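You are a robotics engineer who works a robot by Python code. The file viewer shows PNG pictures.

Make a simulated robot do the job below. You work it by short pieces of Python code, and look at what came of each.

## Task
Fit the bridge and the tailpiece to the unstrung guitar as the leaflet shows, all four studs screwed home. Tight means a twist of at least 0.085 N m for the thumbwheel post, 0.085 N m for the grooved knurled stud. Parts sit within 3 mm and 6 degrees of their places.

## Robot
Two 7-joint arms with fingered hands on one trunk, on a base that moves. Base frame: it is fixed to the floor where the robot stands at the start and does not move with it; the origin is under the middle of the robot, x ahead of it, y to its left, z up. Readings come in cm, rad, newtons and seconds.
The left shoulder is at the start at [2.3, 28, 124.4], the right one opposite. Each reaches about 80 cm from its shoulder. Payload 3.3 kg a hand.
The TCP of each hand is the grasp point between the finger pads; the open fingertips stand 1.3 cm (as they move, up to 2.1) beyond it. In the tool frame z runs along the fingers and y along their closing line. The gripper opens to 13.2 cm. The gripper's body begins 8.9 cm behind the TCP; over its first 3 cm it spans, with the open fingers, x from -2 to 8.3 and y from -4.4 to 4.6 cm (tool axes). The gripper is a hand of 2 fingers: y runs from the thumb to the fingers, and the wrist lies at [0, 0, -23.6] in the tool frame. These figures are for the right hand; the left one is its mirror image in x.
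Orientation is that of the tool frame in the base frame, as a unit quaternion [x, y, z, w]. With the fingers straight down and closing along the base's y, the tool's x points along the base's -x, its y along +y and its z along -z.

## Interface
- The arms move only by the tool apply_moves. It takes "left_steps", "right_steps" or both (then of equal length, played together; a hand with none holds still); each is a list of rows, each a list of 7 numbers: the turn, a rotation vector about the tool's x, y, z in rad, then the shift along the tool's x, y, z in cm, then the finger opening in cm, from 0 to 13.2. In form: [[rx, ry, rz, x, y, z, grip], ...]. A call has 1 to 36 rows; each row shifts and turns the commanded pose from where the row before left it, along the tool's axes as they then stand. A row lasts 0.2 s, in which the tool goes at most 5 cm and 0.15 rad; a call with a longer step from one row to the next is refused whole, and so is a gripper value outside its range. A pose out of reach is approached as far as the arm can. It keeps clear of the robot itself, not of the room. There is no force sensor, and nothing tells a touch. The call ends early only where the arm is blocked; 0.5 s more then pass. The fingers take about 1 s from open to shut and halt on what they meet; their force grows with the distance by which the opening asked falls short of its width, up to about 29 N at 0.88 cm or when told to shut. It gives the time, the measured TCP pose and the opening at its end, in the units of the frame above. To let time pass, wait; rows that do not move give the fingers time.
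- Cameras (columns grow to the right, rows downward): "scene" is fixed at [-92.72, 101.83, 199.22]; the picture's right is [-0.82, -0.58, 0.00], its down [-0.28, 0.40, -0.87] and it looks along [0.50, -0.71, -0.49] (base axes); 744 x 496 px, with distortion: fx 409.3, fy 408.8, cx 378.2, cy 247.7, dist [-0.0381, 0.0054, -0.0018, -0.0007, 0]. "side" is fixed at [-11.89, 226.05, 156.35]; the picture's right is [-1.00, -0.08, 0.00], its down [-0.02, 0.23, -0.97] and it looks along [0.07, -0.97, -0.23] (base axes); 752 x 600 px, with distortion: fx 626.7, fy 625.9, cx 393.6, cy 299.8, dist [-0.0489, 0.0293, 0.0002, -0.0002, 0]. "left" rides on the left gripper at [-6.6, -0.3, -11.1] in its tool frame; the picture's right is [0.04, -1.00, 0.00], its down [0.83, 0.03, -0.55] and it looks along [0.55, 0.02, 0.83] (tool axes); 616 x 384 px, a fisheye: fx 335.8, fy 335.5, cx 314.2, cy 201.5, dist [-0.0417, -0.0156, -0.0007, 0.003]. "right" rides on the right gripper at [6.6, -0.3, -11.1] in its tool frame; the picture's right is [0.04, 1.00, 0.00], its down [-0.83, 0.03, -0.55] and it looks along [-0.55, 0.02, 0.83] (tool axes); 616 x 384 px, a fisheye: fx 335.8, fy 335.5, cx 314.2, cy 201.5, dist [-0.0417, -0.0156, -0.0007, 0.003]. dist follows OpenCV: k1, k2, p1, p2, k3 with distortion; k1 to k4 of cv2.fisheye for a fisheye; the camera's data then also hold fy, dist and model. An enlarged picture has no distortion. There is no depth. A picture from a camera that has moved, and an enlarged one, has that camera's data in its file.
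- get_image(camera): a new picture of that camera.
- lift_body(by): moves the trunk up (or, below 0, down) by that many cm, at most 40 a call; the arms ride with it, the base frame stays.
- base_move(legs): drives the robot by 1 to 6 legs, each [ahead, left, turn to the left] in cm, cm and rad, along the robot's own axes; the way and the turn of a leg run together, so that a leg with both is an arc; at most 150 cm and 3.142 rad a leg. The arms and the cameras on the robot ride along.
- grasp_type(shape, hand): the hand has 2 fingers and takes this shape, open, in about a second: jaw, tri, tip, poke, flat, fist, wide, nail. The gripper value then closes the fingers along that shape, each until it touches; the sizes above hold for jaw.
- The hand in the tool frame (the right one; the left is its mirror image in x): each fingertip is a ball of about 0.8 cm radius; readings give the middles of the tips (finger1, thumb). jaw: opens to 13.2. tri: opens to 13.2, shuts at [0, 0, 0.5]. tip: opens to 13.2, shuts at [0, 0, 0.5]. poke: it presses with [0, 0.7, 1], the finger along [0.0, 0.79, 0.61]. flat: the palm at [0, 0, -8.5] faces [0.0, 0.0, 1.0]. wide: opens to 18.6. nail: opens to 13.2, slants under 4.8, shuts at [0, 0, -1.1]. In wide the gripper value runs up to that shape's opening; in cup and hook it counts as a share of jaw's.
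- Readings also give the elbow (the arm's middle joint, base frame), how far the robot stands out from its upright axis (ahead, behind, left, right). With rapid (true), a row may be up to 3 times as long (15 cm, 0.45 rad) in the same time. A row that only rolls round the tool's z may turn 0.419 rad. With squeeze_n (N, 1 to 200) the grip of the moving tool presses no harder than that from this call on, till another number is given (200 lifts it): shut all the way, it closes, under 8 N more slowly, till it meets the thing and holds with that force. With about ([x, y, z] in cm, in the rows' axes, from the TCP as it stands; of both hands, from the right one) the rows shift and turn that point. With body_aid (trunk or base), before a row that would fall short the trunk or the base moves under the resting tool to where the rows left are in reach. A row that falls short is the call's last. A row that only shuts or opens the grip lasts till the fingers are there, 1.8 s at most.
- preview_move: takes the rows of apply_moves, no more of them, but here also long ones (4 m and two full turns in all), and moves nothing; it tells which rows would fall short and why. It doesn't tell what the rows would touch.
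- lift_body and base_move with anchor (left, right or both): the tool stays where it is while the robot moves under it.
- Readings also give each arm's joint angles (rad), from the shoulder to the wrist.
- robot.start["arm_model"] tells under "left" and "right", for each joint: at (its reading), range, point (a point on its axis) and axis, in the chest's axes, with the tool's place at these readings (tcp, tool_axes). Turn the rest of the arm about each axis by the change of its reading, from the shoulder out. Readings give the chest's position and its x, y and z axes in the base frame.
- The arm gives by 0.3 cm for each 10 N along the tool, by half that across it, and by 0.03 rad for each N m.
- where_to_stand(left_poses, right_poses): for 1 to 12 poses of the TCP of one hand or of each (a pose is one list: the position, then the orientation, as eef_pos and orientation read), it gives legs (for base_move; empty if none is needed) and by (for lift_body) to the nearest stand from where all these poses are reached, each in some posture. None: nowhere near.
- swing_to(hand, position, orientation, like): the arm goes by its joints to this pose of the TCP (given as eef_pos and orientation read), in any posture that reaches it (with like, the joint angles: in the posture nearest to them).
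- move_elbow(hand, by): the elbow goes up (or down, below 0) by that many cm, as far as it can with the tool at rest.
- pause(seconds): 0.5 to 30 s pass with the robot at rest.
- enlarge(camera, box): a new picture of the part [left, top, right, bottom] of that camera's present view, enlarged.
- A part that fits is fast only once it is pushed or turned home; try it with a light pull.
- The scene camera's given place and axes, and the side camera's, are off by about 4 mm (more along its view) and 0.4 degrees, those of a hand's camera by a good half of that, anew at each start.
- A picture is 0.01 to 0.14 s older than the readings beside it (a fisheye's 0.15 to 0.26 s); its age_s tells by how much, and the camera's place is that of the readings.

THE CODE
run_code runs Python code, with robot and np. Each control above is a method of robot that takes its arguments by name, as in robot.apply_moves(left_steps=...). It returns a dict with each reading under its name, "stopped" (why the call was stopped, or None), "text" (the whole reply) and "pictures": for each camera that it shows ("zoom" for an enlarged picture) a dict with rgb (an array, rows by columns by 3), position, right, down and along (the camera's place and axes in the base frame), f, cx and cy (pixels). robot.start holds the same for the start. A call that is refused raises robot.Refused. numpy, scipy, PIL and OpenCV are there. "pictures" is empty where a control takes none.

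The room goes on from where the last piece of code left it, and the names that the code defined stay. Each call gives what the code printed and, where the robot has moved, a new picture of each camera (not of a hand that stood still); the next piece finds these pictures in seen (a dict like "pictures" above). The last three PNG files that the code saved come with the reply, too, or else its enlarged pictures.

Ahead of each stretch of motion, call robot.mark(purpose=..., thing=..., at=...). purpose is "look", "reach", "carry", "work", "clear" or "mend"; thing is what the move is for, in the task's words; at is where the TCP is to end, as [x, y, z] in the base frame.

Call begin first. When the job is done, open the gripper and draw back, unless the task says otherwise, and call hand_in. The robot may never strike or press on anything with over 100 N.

Request:
begin()

```text
The code runs in /workdir/runs/start0.
time: 0.0
left_eef_pos: [36.14, 19.09, 120.72]
left_orientation: [0.001, 1.0, 0.0, -0.001]
left_opening: 13.19
left_shape: jaw
left_fingertips: [[0.01, 7.41, 0.52], [0.04, -7.48, 0.47]]
left_joint angles: [2.609, 0.248, -2.1, 1.599, -1.386, 0.97, -1.976]
left_elbow: [18.5, 33.01, 148.24]
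right_eef_pos: [38.46, -13.93, 112.9]
right_orientation: [0.0, 1.0, -0.001, -0.001]
right_opening: 13.2
right_shape: jaw
right_fingertips: [[-0.02, 7.29, 0.51], [0.02, -7.4, 0.51]]
right_joint angles: [2.313, 0.187, -1.913, 1.587, -1.381, 0.707, 1.342]
right_elbow: [24.48, -30.85, 142.99]
trunk travel left (down, up): [-52.5, 23.6]
robot x, y, heading: [0.17, -0.03, -0.0]
stands out: [45.4, 28.0, 39.7, 37.2]
chest position: [0.68, 0.13, 124.24]
chest axes: [[0.9998, 0.0, -0.0182], [0.0, 1.0, -0.0002], [0.0182, 0.0002, 0.9998]]
at 0 s; pictures: scene, right, left, side
```

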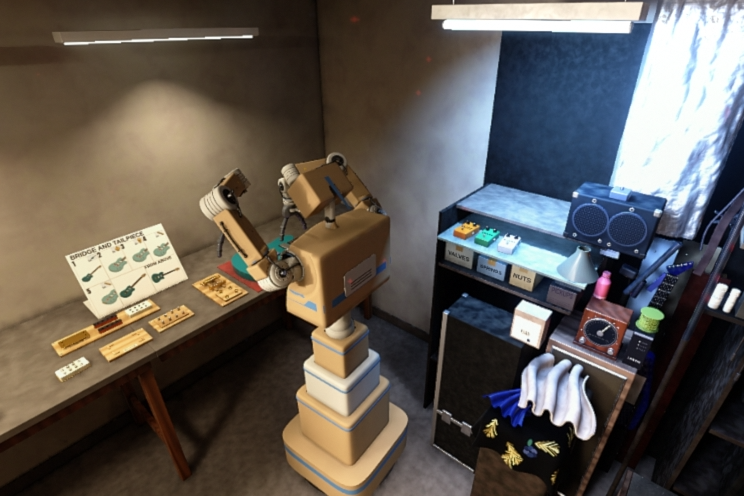

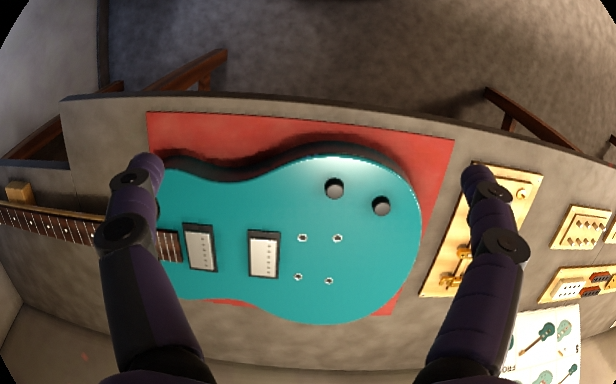

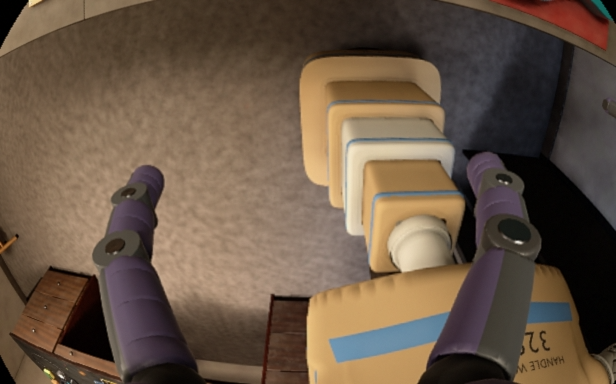

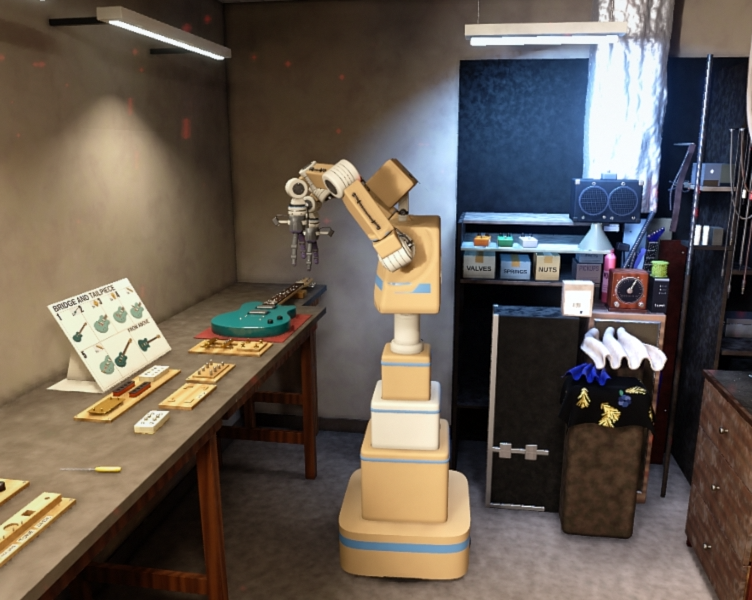

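```python
from PIL import Image
import os
print(robot.start.keys())
for k,v in robot.start['pictures'].items():
    print(k,{a:(b if a!='rgb' else b.shape) for a,b in v.items()})
print(robot.start['arm_model'])
r=robot.enlarge(camera='scene',box=[60,215,200,325])
r=robot.enlarge(camera='side',box=[40,270,180,400])
r=robot.enlarge(camera='right',box=[400,150,560,310])
```

```text
dict_keys(['stopped', 'text', 'time', 'left_eef_pos', 'left_orientation', 'left_opening', 'left_shape', 'left_fingertips', 'left_joint angles', 'left_elbow', 'right_eef_pos', 'right_orientation', 'right_opening', 'right_shape', 'right_fingertips', 'right_joint angles', 'right_elbow', 'trunk travel left (down, up)', 'robot x, y, heading', 'stands out', 'chest position', 'chest axes', 'pictures', 'arm_model'])
scene {'position': array([-92.72, 101.83, 199.22]), 'right': array([-0.8172, -0.5764,  0.    ]), 'down': array([-0.2829,  0.4011, -0.8713]), 'along': array([ 0.5021, -0.712 , -0.4908]), 'f': 409.3, 'cx': 378.2, 'cy': 247.7, 'fy': 408.8, 'dist': array([-0.0381,  0.0054, -0.0018, -0.0007,  0.    ]), 'model': 'radial', 'age_s': 0.078, 'rgb': (496, 744, 3)}
right {'position': array([ 31.73, -14.19, 123.98]), 'right': array([-4.080e-02,  9.992e-01, -2.000e-04]), 'down': array([0.8327, 0.0341, 0.5527]), 'along': array([ 0.5522,  0.0224, -0.8334]), 'f': 335.8, 'cx': 314.2, 'cy': 201.5, 'fy': 335.5, 'dist': array([-0.0417, -0.0156, -0.0007,  0.003 ]), 'model': 'fisheye', 'age_s': 0.245, 'rgb': (384, 616, 3)}
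left {'position': array([ 42.82,  18.95, 131.73]), 'right': array([-0.0418, -0.9992, -0.    ]), 'down': array([-0.8312,  0.0347,  0.5549]), 'along': array([-0.5544,  0.0232, -0.832 ]), 'f': 335.8, 'cx': 314.2, 'cy': 201.5, 'fy': 335.5, 'dist': array([-0.0417, -0.0156, -0.0007,  0.003 ]), 'model': 'fisheye', 'age_s': 0.207, 'rgb': (384, 616, 3)}
side {'position': array([-11.89, 226.05, 156.35]), 'right': array([-0.9971, -0.0764,  0.    ]), 'down': array([-0.0177,  0.2308, -0.9728]), 'along': array([ 0.0743, -0.97  , -0.2315]), 'f': 626.7, 'cx': 393.6, 'cy': 299.8, 'fy': 625.9, 'dist': array([-0.0489,  0.0293,  0.0002, -0.0002,  0.    ]), 'model': 'radial', 'age_s': 0.096, 'rgb': (600, 752, 3)}
{'left': {'at': [2.60997, 0.24784, -2.09911, 1.59802, -1.38614, 0.96988, -1.97606], 'range': [[-1.15192, 2.96706], [-0.40143, 2.56563], [-2.56563, 2.56563], [0.03491, 2.51327], [-1.46608, 1.46608], [-2.00713, 2.00713], [-3.00197, 3.00197]], 'point': [[1.56, 21.39, 0.09], [1.56, 28.0, 0.1], [5.82, 30.14, 7.41], [17.31, 32.77, 24.28], [29.21, 16.69, 24.78], [34.65, 19.0, 20.89], [34.76, 19.0, 15.39]], 'axis': [[0.0, -1.0, -0.0002], [-0.8638, -0.0001, 0.5038], [-0.4885, -0.2451, -0.8374], [0.6837, 0.4888, -0.5419], [-0.5031, -0.2222, -0.8352], [-0.3942, 0.919, -0.0071], [-0.02, -0.0009, 0.9998]], 'slides': [False, False, False, False, False, False, False], 'tcp': [35.12, 19.02, -2.74], 'tool_axes': [[-0.9998, 0.0, -0.02], [0.0, 1.0, 0.0009], [0.02, 0.0009, -0.9998]]}, 'right': {'at': [2.31326, 0.18675, -1.91253, 1.58616, -1.38038, 0.70721, 1.34286], 'range': [[-1.15192, 2.96706], [-0.40143, 2.56563], [-2.56563, 2.56563], [0.03491, 2.51327], [-1.46608, 1.46608], [-2.00713, 2.00713], [-3.00197, 3.00197]], 'point': [[1.56, -21.44, 0.09], [1.56, -28.04, 0.09], [7.86, -29.67, 5.91], [23.58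, -30.83, 19.15], [32.46, -12.93, 18.31], [37.05, -13.97, 13.02], [37.16, -13.98, 7.52]], 'axis': [[0.0, -1.0, -0.0002], [0.6788, 0.0001, -0.7344], [0.7216, -0.1857, 0.6669], [-0.5938, 0.3292, 0.7342], [0.727, -0.1714, 0.6649], [0.226, 0.9741, 0.0039], [0.0206, -0.0007, -0.9998]], 'slides': [False, False, False, False, False, False, False], 'tcp': [37.53, -13.99, -10.61], 'tool_axes': [[-0.9998, 0.0001, -0.0206], [0.0001, 1.0, -0.0007], [0.0206, -0.0007, -0.9998]]}}
at 0 s; pictures: 002_zoom.png, 003_zoom.png, 004_zoom.png
```

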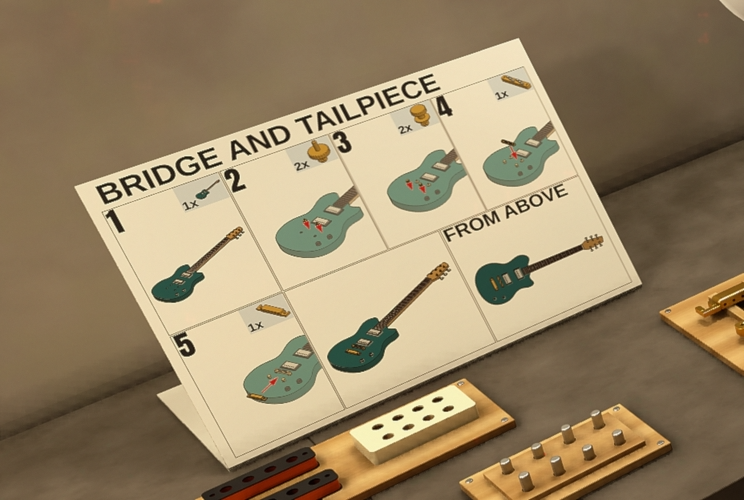

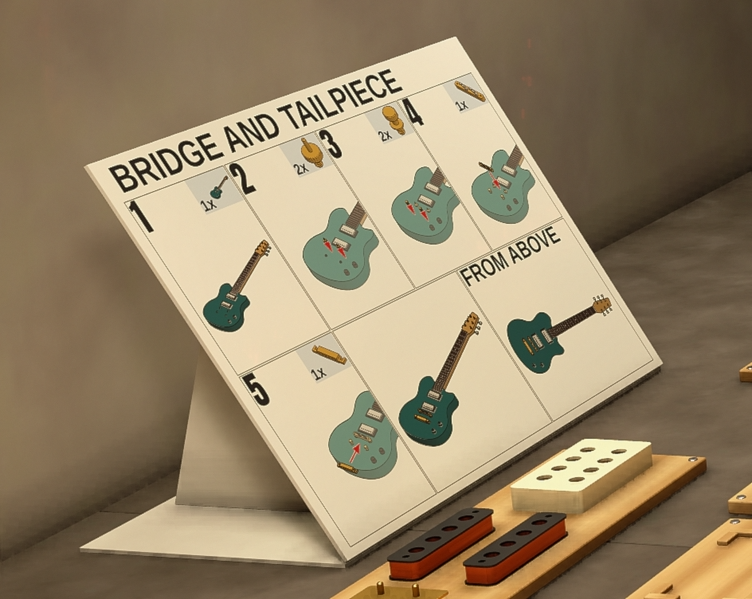

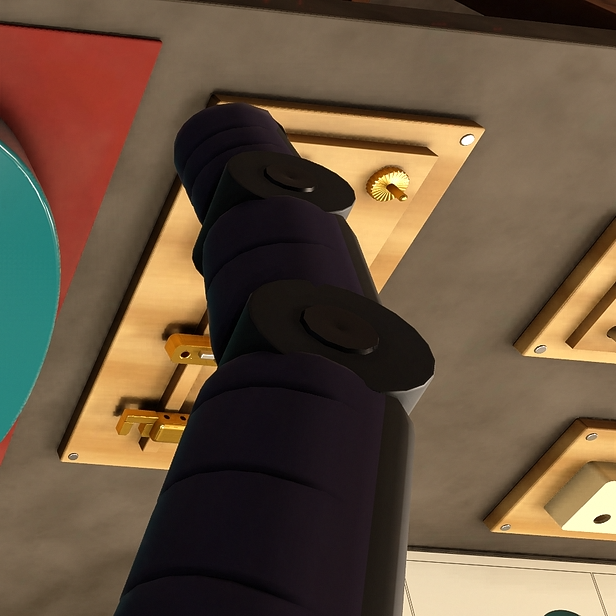

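```python
def zoom(cam,box,name=None,scale=1):
    r=robot.enlarge(camera=cam,box=box)
    p=r['pictures']['zoom']
    if name:
        im=Image.fromarray(p['rgb'])
        if scale!=1: im=im.resize((int(im.width*scale),int(im.height*scale)),Image.LANCZOS)
        im.save(name)
    return p
p=zoom('scene',[100,225,170,275],'a.png',1.5)
p=zoom('scene',[90,262,180,315],'b.png',1.5)
p=zoom('side',[85,278,150,335],'c.png',1.5)
print({a:(b if a!='rgb' else b.shape) for a,b in p.items()})
```

```text
{'position': array([-11.89, 226.05, 156.35]), 'right': array([-0.9971, -0.0764,  0.    ]), 'down': array([-0.0177,  0.2308, -0.9728]), 'along': array([ 0.0743, -0.97  , -0.2315]), 'f': 6510.9, 'cx': 3268.9, 'cy': 229.2, 'age_s': 0.096, 'rgb': (599, 752, 3)}
at 0 s; pictures: a.png, b.png, c.png
```

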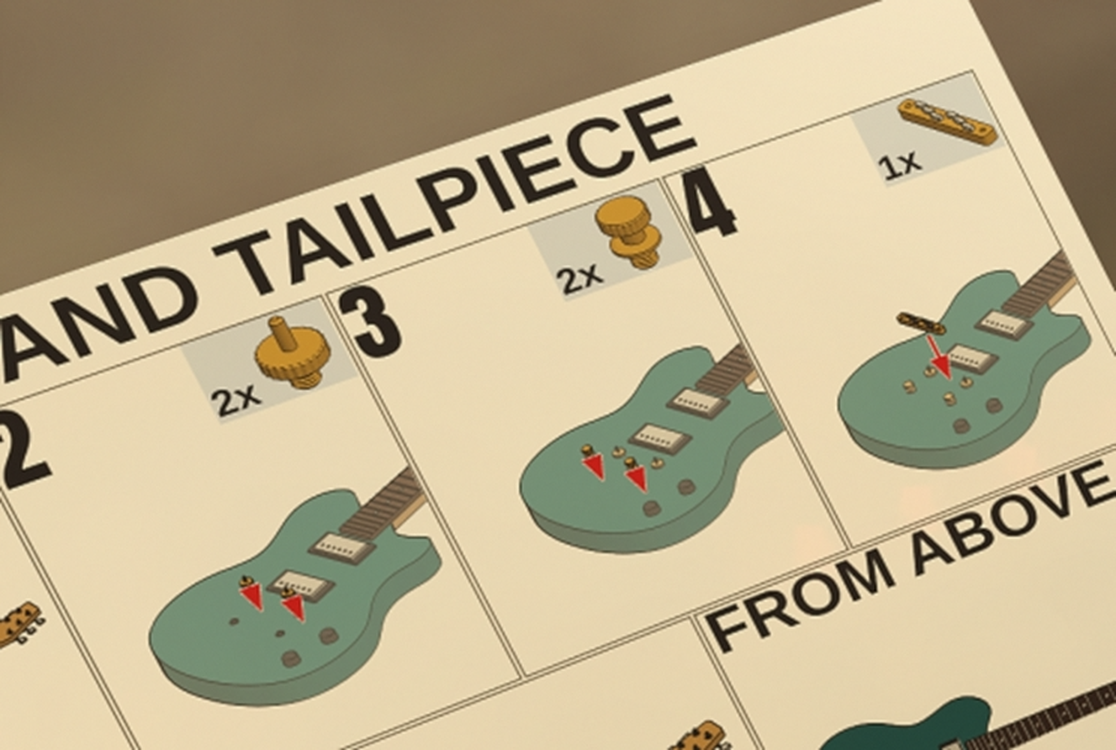

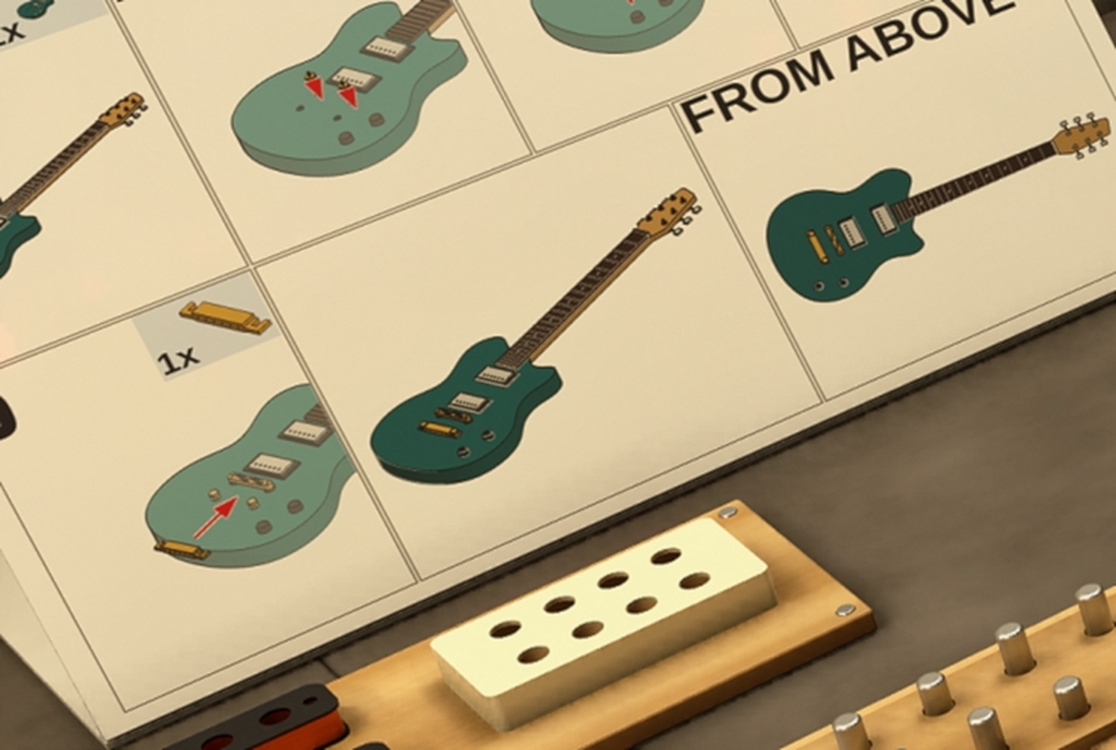

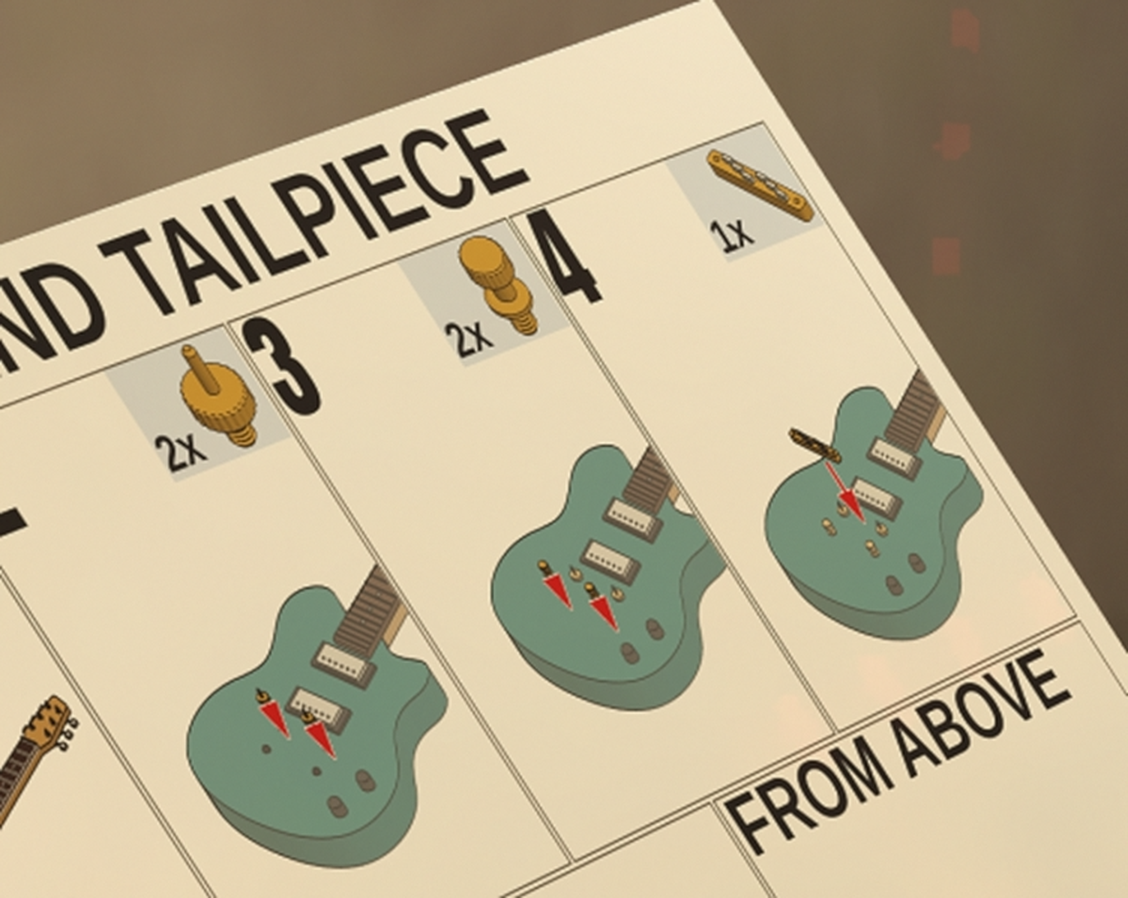

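```python
p=zoom('scene',[185,265,255,315],'a.png',1.5)
p=zoom('side',[183,325,278,365],'b.png',1.5)
p=zoom('right',[270,210,370,305],'c.png',1.5)
```

```text
at 0 s; pictures: a.png, b.png, c.png
```

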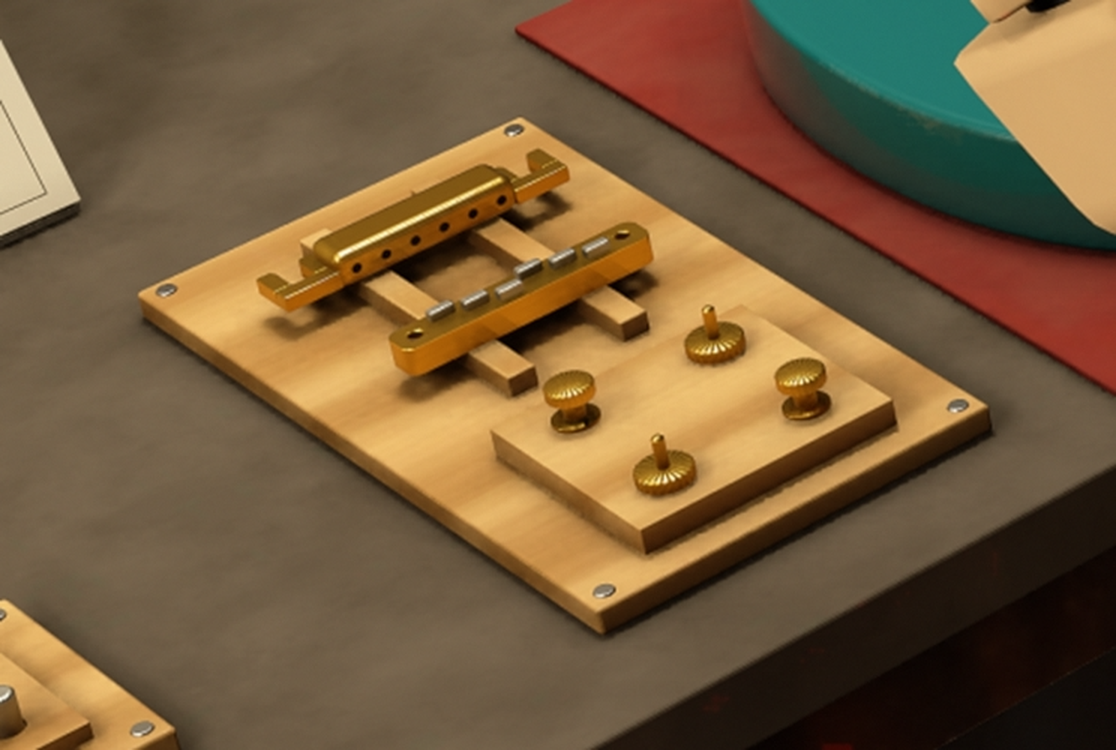

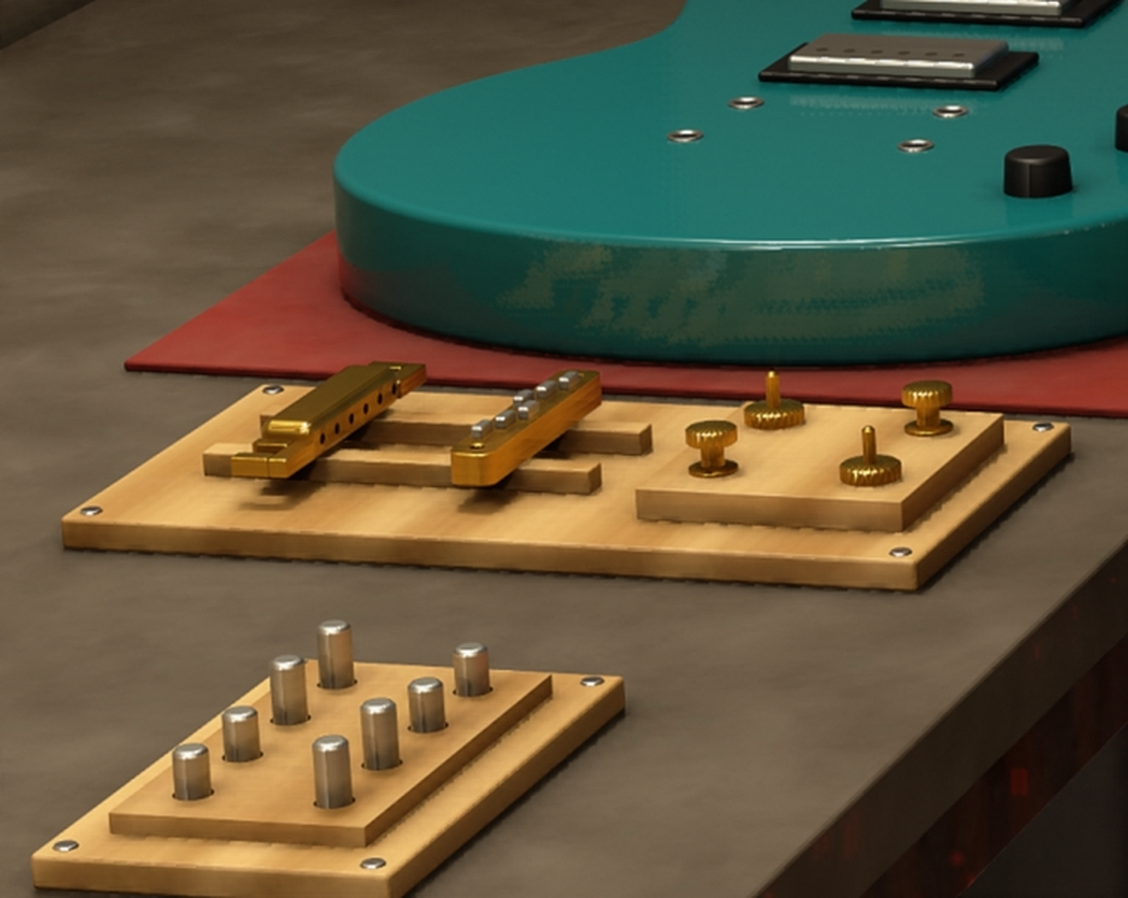

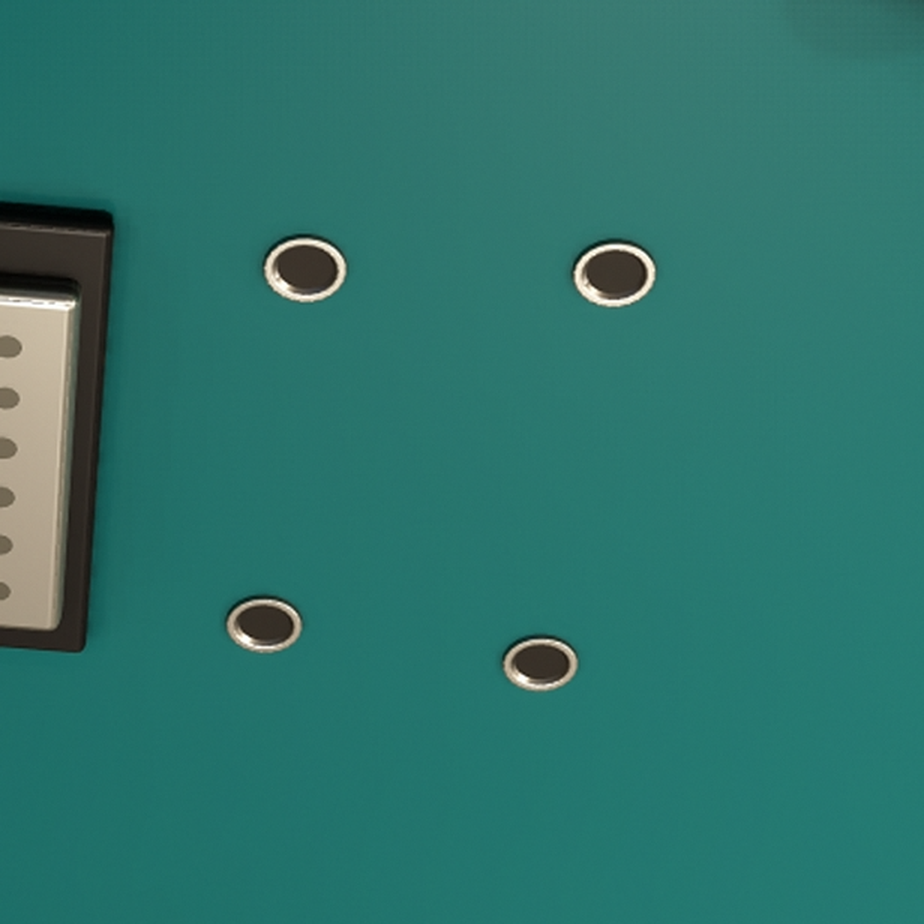

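```python
import cv2, pickle
from scipy.spatial.transform import Rotation as Rot
Z={}
def zoom(cam,box,name=None,scale=1,key=None):
    r=robot.enlarge(camera=cam,box=box)
    p=r['pictures']['zoom']
    if name:
        im=Image.fromarray(p['rgb'])
        if scale!=1: im=im.resize((int(im.width*scale),int(im.height*scale)),Image.LANCZOS)
        im.save(name)
    if key: Z[key]=p
    return p
def ray(p,u,v):
    if 'model' in p and p.get('model')=='fisheye':
        K=np.array([[p['f'],0,p['cx']],[0,p['fy'],p['cy']],[0,0,1]])
        x,y=cv2.fisheye.undistortPoints(np.array([[[u,v]]],float),K,np.array(p['dist'],float))[0,0]
    elif p.get('model')=='radial':
        K=np.array([[p['f'],0,p['cx']],[0,p['fy'],p['cy']],[0,0,1]])
        x,y=cv2.undistortPoints(np.array([[[u,v]]],float),K,np.array(p['dist'],float))[0,0]
    else:
        x=(u-p['cx'])/p['f']; y=(v-p['cy'])/p.get('fy',p['f'])
    d=x*p['right']+y*p['down']+p['along']
    return np.array(p['position'],float), d/np.linalg.norm(d)
def proj(p,X):
    X=np.array(X,float)-p['position']
    c=np.array([X@p['right'],X@p['down'],X@p['along']])
    if p.get('model')=='fisheye':
        K=np.array([[p['f'],0,p['cx']],[0,p['fy'],p['cy']],[0,0,1]])
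        return cv2.fisheye.projectPoints(c.reshape(1,1,3),np.zeros(3),np.zeros(3),K,np.array(p['dist'],float))[0][0,0]
    if p.get('model')=='radial':
        K=np.array([[p['f'],0,p['cx']],[0,p['fy'],p['cy']],[0,0,1]])
        return cv2.projectPoints(c.reshape(1,1,3),np.zeros(3),np.zeros(3),K,np.array(p['dist'],float))[0][0,0]
    return np.array([p['cx']+p['f']*c[0]/c[2],p['cy']+p.get('fy',p['f'])*c[1]/c[2]])
def tri(rays):
    A=np.zeros((3,3));b=np.zeros(3)
    for o,d in rays:
        M=np.eye(3)-np.outer(d,d);A+=M;b+=M@o
    X=np.linalg.solve(A,b)
    return X,[round(float(np.linalg.norm(np.cross(X-o,d))),3) for o,d in rays]
def onz(p,u,v,z):
    o,d=ray(p,u,v); return o+d*(z-o[2])/d[2]
np.set_printoptions(precision=3,suppress=True,linewidth=150)
p=zoom('scene',[212,280,244,303],'a.png',1.5,'sc_studs')
p=zoom('side',[234,338,270,356],'b.png',1.5,'sd_studs')
p=zoom('scene',[196,270,232,296],'c.png',1.5,'sc_br')
p=zoom('scene',[185,265,255,315],key='sc0')
p=zoom('side',[183,325,278,365],key='sd0')
p=zoom('right',[270,210,370,305],key='r0')
for k in Z: print(k,{a:(b if a!='rgb' else b.shape) for a,b in Z[k].items()})
```

```text
sc_studs {'position': array([-92.72, 101.83, 199.22]), 'right': array([-0.817, -0.576,  0.   ]), 'down': array([-0.283,  0.401, -0.871]), 'along': array([ 0.502, -0.712, -0.491]), 'f': 6160.4, 'cx': 2644.9, 'cy': -415.7, 'age_s': 0.078, 'rgb': (500, 744, 3)}
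sd_studs {'position': array([-11.89, 226.05, 156.35]), 'right': array([-0.997, -0.076,  0.   ]), 'down': array([-0.018,  0.231, -0.973]), 'along': array([ 0.074, -0.97 , -0.232]), 'f': 9337.0, 'cx': 2491.7, 'cy': -406.7, 'age_s': 0.096, 'rgb': (599, 752, 3)}
sc_br {'position': array([-92.72, 101.83, 199.22]), 'right': array([-0.817, -0.576,  0.   ]), 'down': array([-0.283,  0.401, -0.871]), 'along': array([ 0.502, -0.712, -0.491]), 'f': 6160.4, 'cx': 2858.5, 'cy': -287.4, 'age_s': 0.078, 'rgb': (500, 744, 3)}
sc0 {'position': array([-92.72, 101.83, 199.22]), 'right': array([-0.817, -0.576,  0.   ]), 'down': array([-0.283,  0.401, -0.871]), 'along': array([ 0.502, -0.712, -0.491]), 'f': 4037.9, 'cx': 1943.0, 'cy': -172.5, 'age_s': 0.078, 'rgb': (500, 744, 3)}
sd0 {'position': array([-11.89, 226.05, 156.35]), 'right': array([-0.997, -0.076,  0.   ]), 'down': array([-0.018,  0.231, -0.973]), 'along': array([ 0.074, -0.97 , -0.232]), 'f': 4909.8, 'cx': 1658.8, 'cy': -56.5, 'age_s': 0.096, 'rgb': (599, 752, 3)}
r0 {'position': array([ 31.73, -14.19, 123.98]), 'right': array([-0.041,  0.999, -0.   ]), 'down': array([0.833, 0.034, 0.553]), 'along': array([ 0.552,  0.022, -0.833]), 'f': 1975.3, 'cx': 271.6, 'cy': -36.8, 'age_s': 0.245, 'rgb': (616, 616, 3)}
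at 0 s; pictures: a.png, b.png, c.png
```

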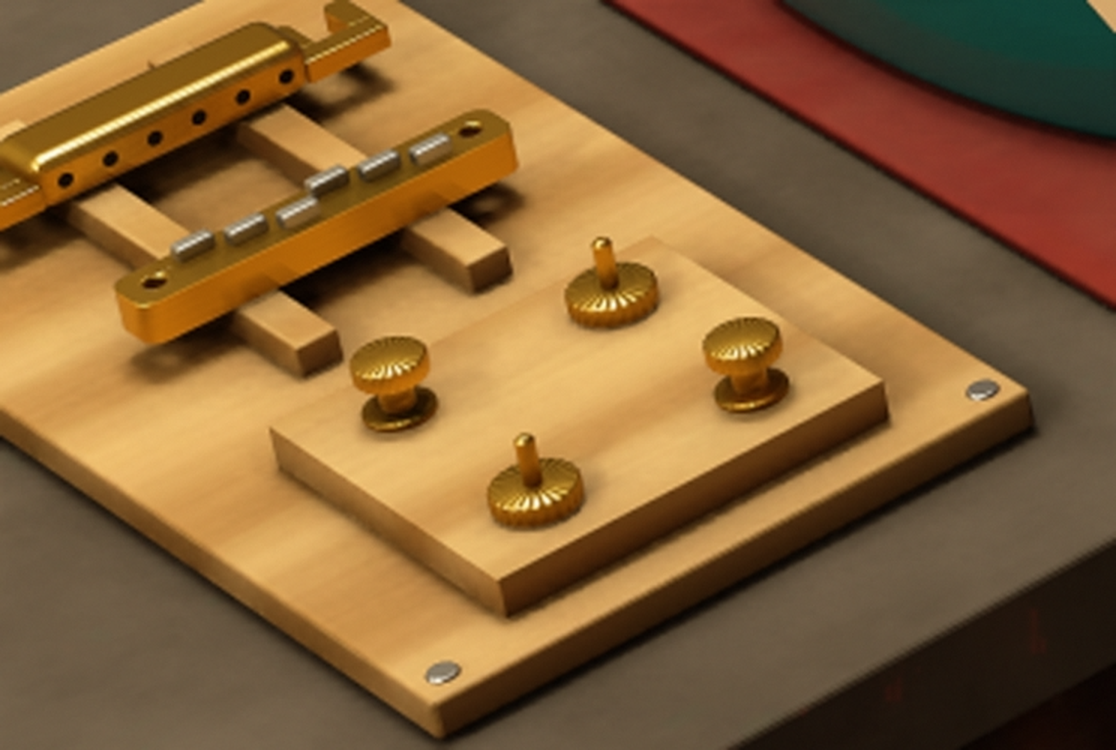

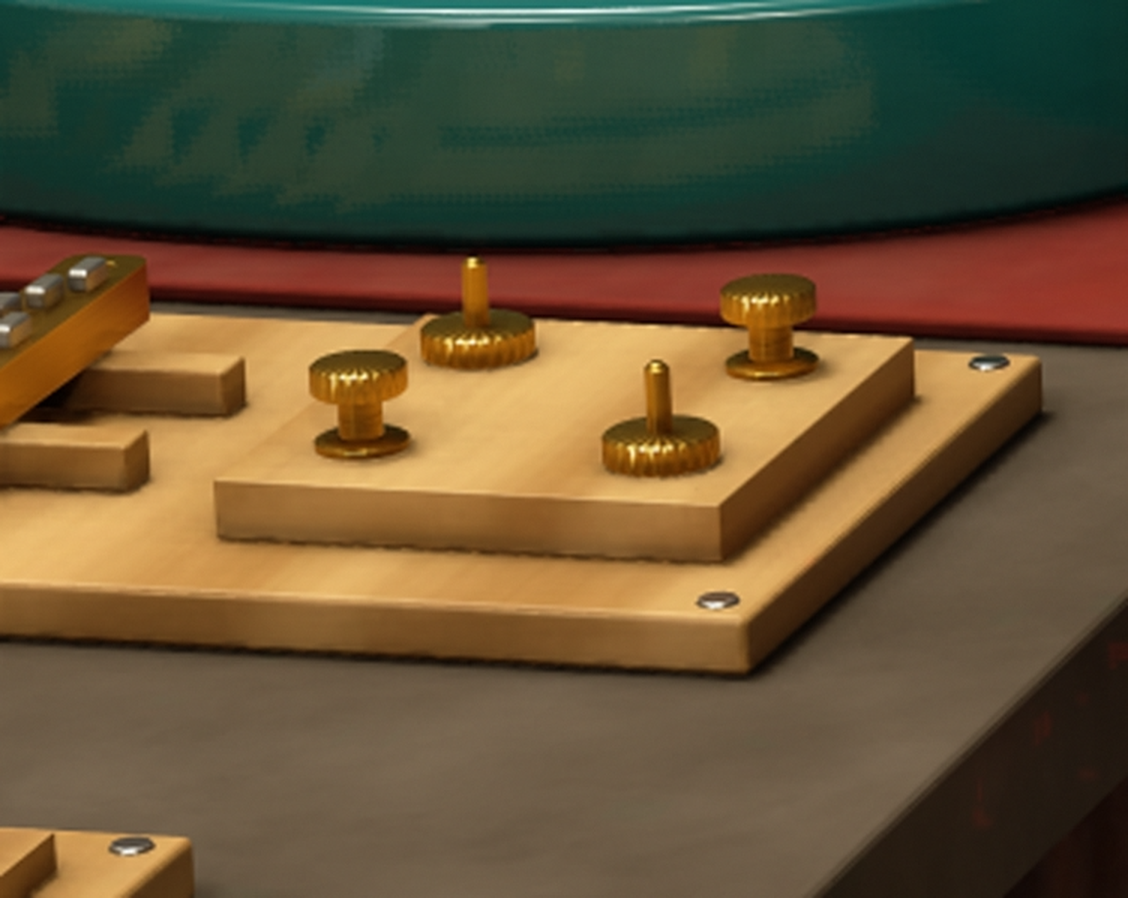

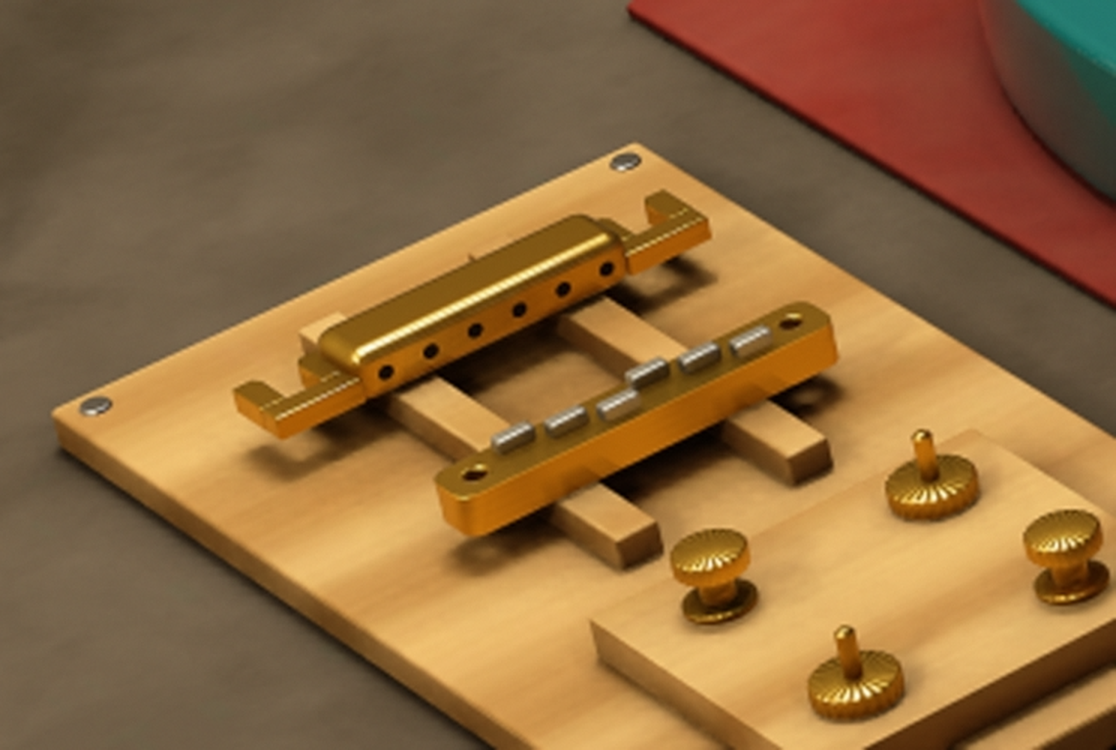

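```python
def R15(key,u,v,s=1.5):
    return ray(Z[key],(u+.5)/s-.5,(v+.5)/s-.5)
p=zoom('right',[400,150,560,310],key='r1')
pts={
 'postA_tip':[('sc_studs',602,241),('sd_studs',474,260)],
 'postB_tip':[('sc_studs',524,437),('sd_studs',656,364)],
 'studA_top':[('sc_studs',389,358),('sd_studs',358,365)],
 'studB_top':[('sc_studs',742,338),('sd_studs',768,287)],
 'blk_c1':[('sc_studs',503,581),('sd_studs',719,505)],
 'blk_c1b':[('sc_studs',507,617),('sd_studs',720,561)],
 'blk_c2':[('sc_studs',272,429),('sd_studs',215,480)],
 'blk_c3':[('sc_studs',884,383),('sd_studs',912,340)],
 'scr1':[('sc_studs',443,672),('sd_studs',718,599)],
 'scr2':[('sc_studs',982,389),('sd_studs',989,361)],
 'scr3':[('sc0',167,290),('sd0',91,510)],
 'scr4':[('sc0',514,130),('sd0',272,389)],
 'br_h1':[('sc0',415,335),('sd0',477,446)],
 'br_h2':[('sc0',622,235),('sd0',578,376)],
 'h_bn':[('r0',305,269),('sd0',951,111)],
 'h_bf':[('r0',264,624),('sd0',745,102)],
 'h_tn':[('r0',614,273),('sd0',916,145)],
 'h_tf':[('r0',540,663),('sd0',685,135)],
}
for k,v in pts.items():
    print(k,*tri([R15(*a) for a in v]))
print('scr1',tri([R15('sc_studs',443,672),R15('sd_studs',718,599),ray(Z['r1'],467,140)]))
print('scr4',tri([R15('sc0',514,130),R15('sd0',272,389),ray(Z['r1'],73,456)]))
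print('postB',tri([R15('sc_studs',524,437),R15('sd_studs',656,364),ray(Z['r1'],404,196)]))
print('brh2',tri([R15('sc0',622,235),R15('sd0',578,376),ray(Z['r1'],185,354)]))
```

```text
postA_tip [57.496 11.795 89.008] [0.775, 0.775]
postB_tip [52.891 17.161 89.043] [0.749, 0.749]
studA_top [57.853 16.82  88.783] [0.767, 0.767]
studB_top [52.508 12.164 88.781] [0.775, 0.775]
blk_c1 [51.341 19.2   87.368] [0.775, 0.775]
blk_c1b [51.36  19.271 86.481] [0.754, 0.754]
blk_c2 [59.64  18.678 87.381] [0.803, 0.803]
blk_c3 [50.688 10.311 87.334] [0.796, 0.796]
scr1 [50.845 21.166 86.498] [0.745, 0.745]
scr2 [49.922  8.569 86.463] [0.782, 0.782]
scr3 [76.367 19.34  86.489] [0.807, 0.807]
scr4 [75.476  6.738 86.436] [0.858, 0.858]
br_h1 [64.909 17.569 88.269] [0.774, 0.774]
br_h2 [64.252 10.214 88.285] [0.751, 0.751]
h_bn [ 59.537 -14.544  90.924] [0.183, 0.183]
h_bf [ 66.921 -15.04   90.913] [0.23, 0.23]
h_tn [ 59.459 -10.063  90.913] [0.2, 0.2]
h_tf [ 67.625 -10.606  90.909] [0.227, 0.227]
scr1 (array([50.793, 21.358, 86.661]), [0.839, 0.663, 0.194])
scr4 (array([75.356,  6.993, 86.647]), [0.969, 0.762, 0.223])
postB (array([52.772, 17.396, 89.214]), [0.813, 0.701, 0.14])
brh2 (array([64.237, 10.364, 88.442]), [0.869, 0.639, 0.239])
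at 0 s; pictures: 017_zoom.png
```

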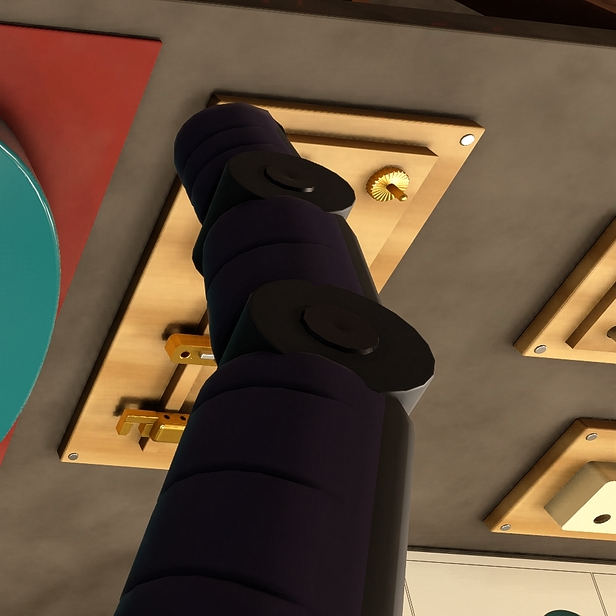

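```python
p=zoom('side',[270,195,345,280],'a.png',1.3)
p=zoom('left',[90,150,200,280],'b.png',1.3)
p=zoom('side',[195,280,325,345],'c.png',1.5,'sd_g')
def quat_yaw(yaw):
    return (Rot.from_euler('z',yaw,degrees=True)*Rot.from_quat([0,1,0,0])).as_quat()
poses=[]
for P,y in [([52.8,17.4,88.5],90),([57.5,12,88.5],0),([70,14,88.5],90),([70,14,100],90),([59.5,-14.5,92],0),([67.6,-10.6,92],0),([67,-15,92],180),([67,-15,100],-80)]:
    poses.append(P+list(quat_yaw(y)))
print(robot.where_to_stand(right_poses=poses)['text'])
print(robot.where_to_stand(left_poses=poses)['text'])
```

```text
legs: [[30.0, 22.5, 0.0]]
by: 0.0
legs: [[22.5, -15.0, 0.0], [0.0, 0.0, -0.262]]
by: 0.0
at 0 s; pictures: scene, side, a.png, b.png, c.png
```

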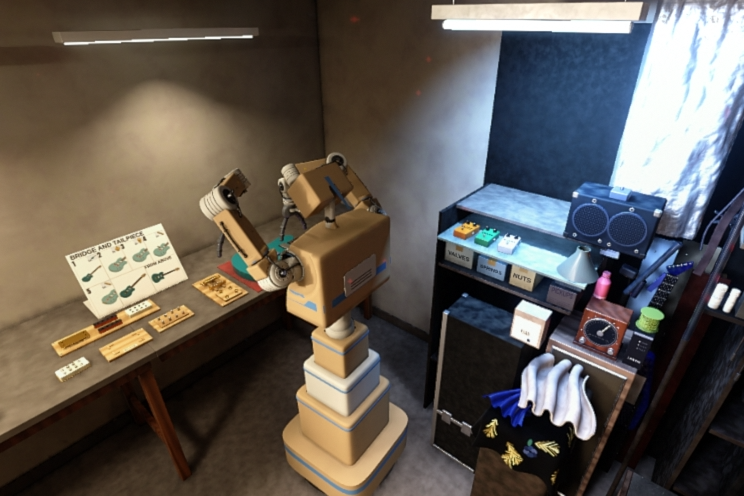

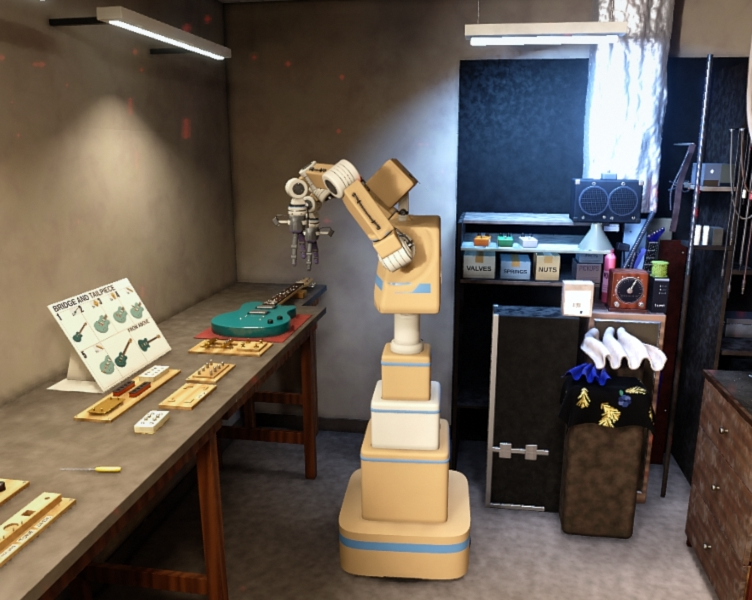

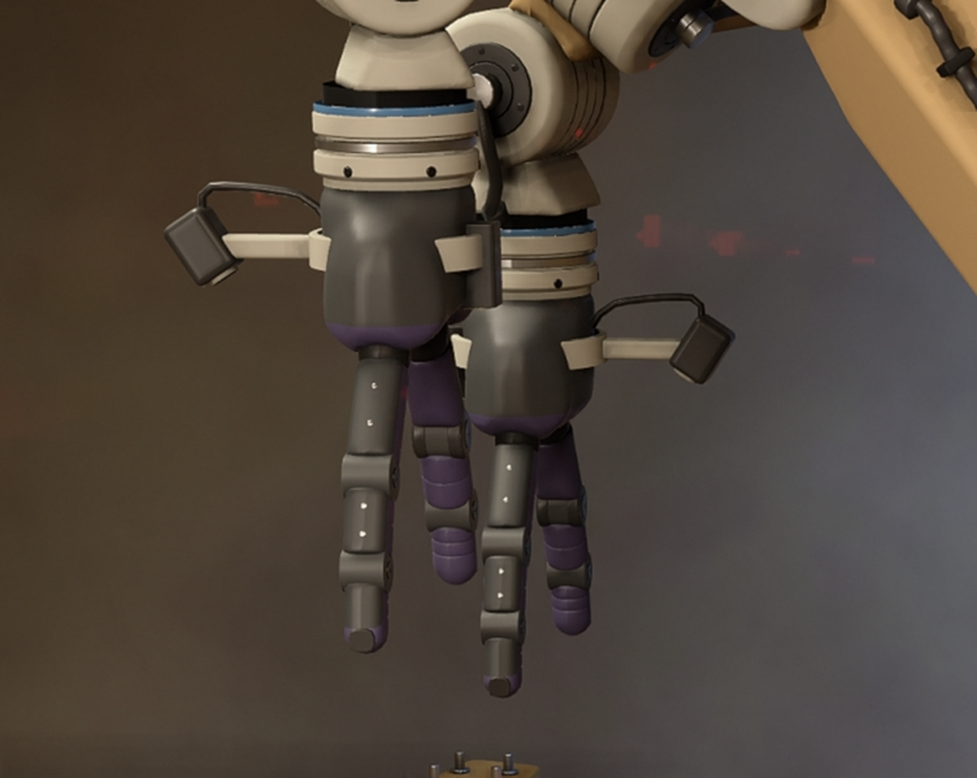

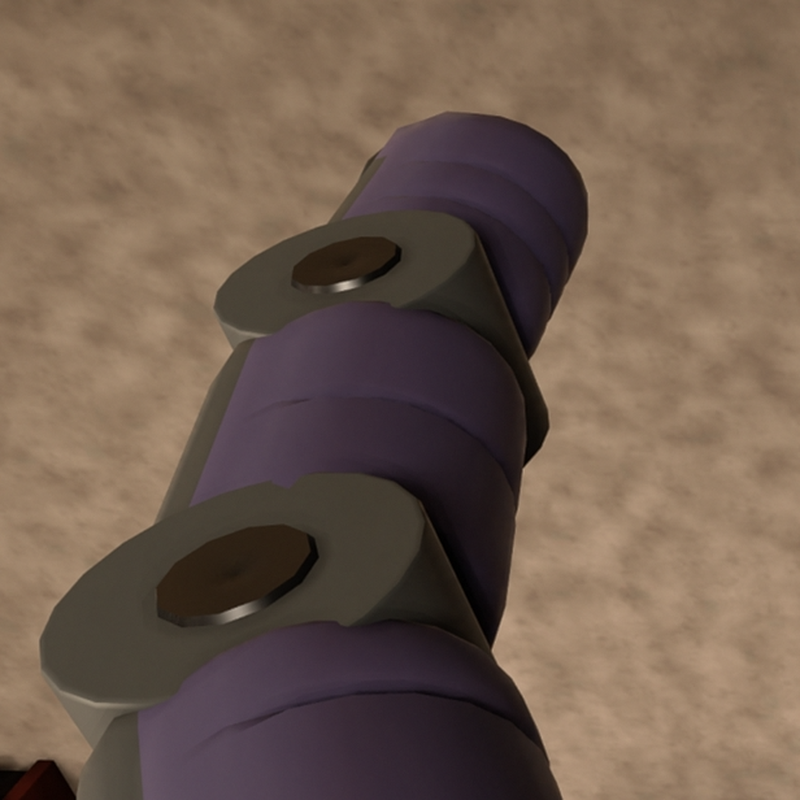

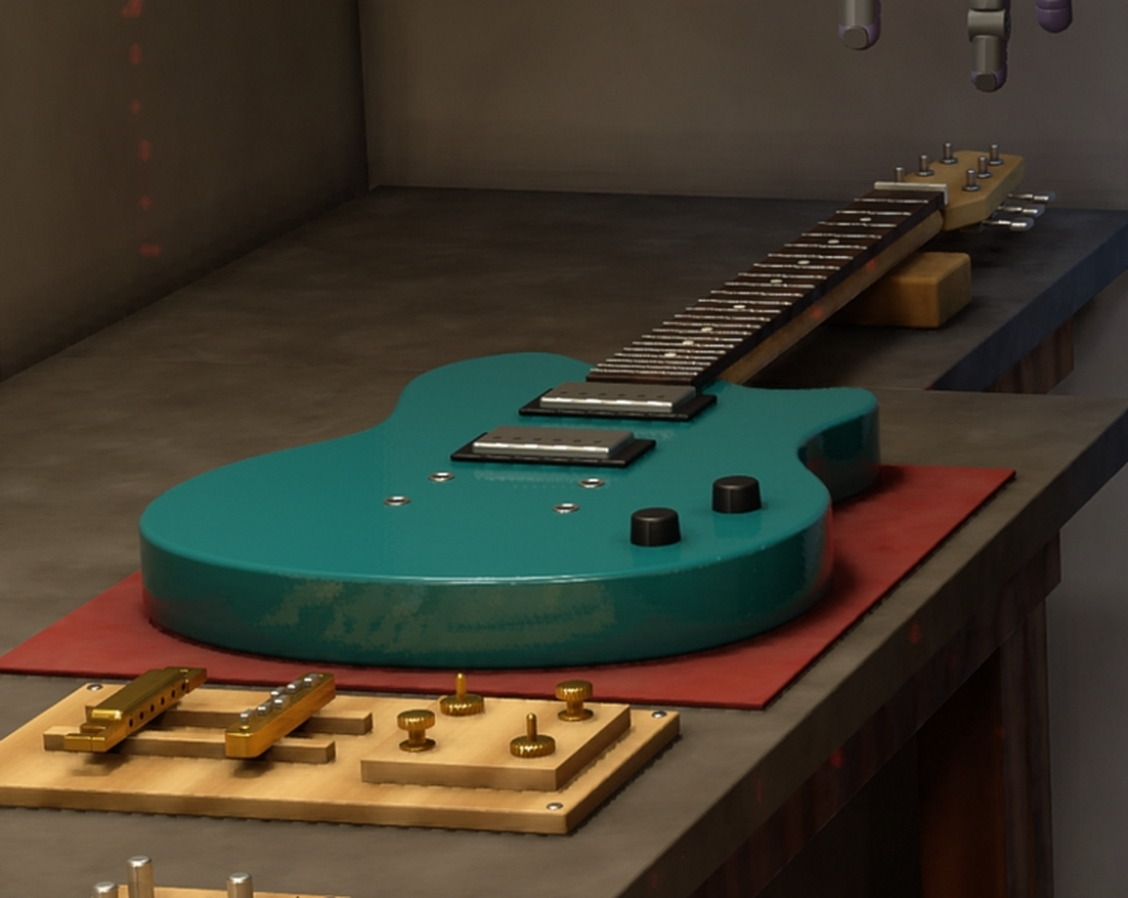

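```python
from scipy.optimize import least_squares, minimize
AM=robot.start['arm_model']['right']
q0=np.array(AM['at']);PT=np.array(AM['point']);AX=np.array(AM['axis']);AX/=np.linalg.norm(AX,axis=1)[:,None];RG=np.array(AM['range'])
def fk(q):
    R=np.eye(3);t=np.zeros(3);pts=[]
    for i in range(7):
        pts.append(R@PT[i]+t)
        Ri=Rot.from_rotvec(AX[i]*(q[i]-q0[i])).as_matrix()
        ti=PT[i]-Ri@PT[i]
        t=R@ti+t;R=R@Ri
    return R@np.array(AM['tcp'])+t, R@np.array(AM['tool_axes']).T, pts
CA=np.array(robot.start['chest axes']).T; CP=np.array(robot.start['chest position'])
print(CA@fk(q0)[0]+CP)
def best(P,base,dz,head=0):
    Rb=Rot.from_euler('z',head).as_matrix()
    Pc=CA.T@(Rb.T@(np.array(P)-np.array([base[0],base[1],dz]))-CP); zc=CA.T@np.array([0,0,-1.])
    def con(x):
        p,R,_=fk(np.r_[x[:6],0]); return np.r_[(p-Pc)/30,(R[:,2]-zc)[:2]]
    def ine(x): return np.r_[x[:6]-RG[:6,0]-x[6],RG[:6,1]-x[:6]-x[6]]
    r=minimize(lambda x:-x[6],np.r_[q0[:6],0],constraints=[{'type':'eq','fun':con},{'type':'ineq','fun':ine}],method='SLSQP')
    return (round(r.x[6],2) if np.abs(con(r.x)).max()<1e-3 else None), r.x[:6]
T=[[52.8,17.4,88.5],[70,14,88.5],[70,14,100],[59.5,-14.5,92],[67.6,-10.6,92],[67,-15,102]]
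for base in [(22,22),(26,22),(26,28),(30,22.5),(26,34)]:
    for dz in [-8,0,8]:
        print(base,dz,[best(P,base,dz)[0] for P in T])
for uv in [(1128,598),(805,898)]:
    o,d=R15('sd_studs',*uv);print(o+d*(85.3-o[2])/d[2])
pr=robot.start['pictures']['right']
for uv in [(200,94),(300,100),(400,114),(500,135),(580,164)]: print(onz(pr,*uv,85.6))
```

```text
[ 38.009 -13.862 112.952]
(22, 22) -8 [np.float64(0.35), np.float64(0.18), np.float64(0.11), np.float64(0.25), np.float64(0.28), np.float64(0.14)]
(22, 22) 0 [np.float64(0.32), np.float64(0.14), np.float64(0.17), np.float64(0.33), np.float64(0.35), np.float64(0.23)]
(22, 22) 8 [np.float64(0.31), np.float64(-0.04), np.float64(0.17), np.float64(0.42), np.float64(0.42), np.float64(0.32)]
(26, 22) -8 [np.float64(0.34), np.float64(0.32), np.float64(0.27), np.float64(0.24), np.float64(0.29), np.float64(0.16)]
(26, 22) 0 [np.float64(0.31), np.float64(0.3), np.float64(0.31), np.float64(0.31), np.float64(0.35), np.float64(0.24)]
(26, 22) 8 [np.float64(0.3), np.float64(0.24), np.float64(0.31), np.float64(0.41), np.float64(0.42), np.float64(0.31)]
(26, 28) -8 [np.float64(0.34), np.float64(0.39), np.float64(0.35), np.float64(0.16), np.float64(0.25), np.float64(0.09)]
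(26, 28) 0 [np.float64(0.43), np.float64(0.41), np.float64(0.38), np.float64(0.27), np.float64(0.33), np.float64(0.19)]
(26, 28) 8 [np.float64(0.43), np.float64(0.44), np.float64(0.4), np.float64(0.4), np.float64(0.42), np.float64(0.28)]
(30, 22.5) -8 [np.float64(0.32), np.float64(0.4), np.float64(0.38), np.float64(0.21), np.float64(0.29), np.float64(0.15)]
(30, 22.5) 0 [np.float64(0.28), np.float64(0.38), np.float64(0.4), np.float64(0.28), np.float64(0.35), np.float64(0.22)]
(30, 22.5) 8 [np.float64(0.28), np.float64(0.36), np.float64(0.39), np.float64(0.39), np.float64(0.42), np.float64(0.3)]
(26, 34) -8 [np.float64(0.2), np.float64(0.38), np.float64(0.32), np.float64(0.1), np.float64(0.2), np.float64(0.02)]
(26, 34) 0 [np.float64(0.31), np.float64(0.41), np.float64(0.36), np.float64(0.23), np.float64(0.3), np.float64(0.14)]
(26, 34) 8 [np.float64(0.42), np.float64(0.45), np.float64(0.39), np.float64(0.4), np.float64(0.41), np.float64(0.26)]
[46.36  15.224 85.3  ]
[47.53  29.707 85.3  ]
[ 42.041 -27.676  85.6  ]
[ 42.892 -15.414  85.6  ]
[43.897 -3.204 85.6  ]
[45.109 11.989 85.6  ]
[47.665 31.66  85.6  ]
at 0 s; pictures: none, as the robot has not moved
```

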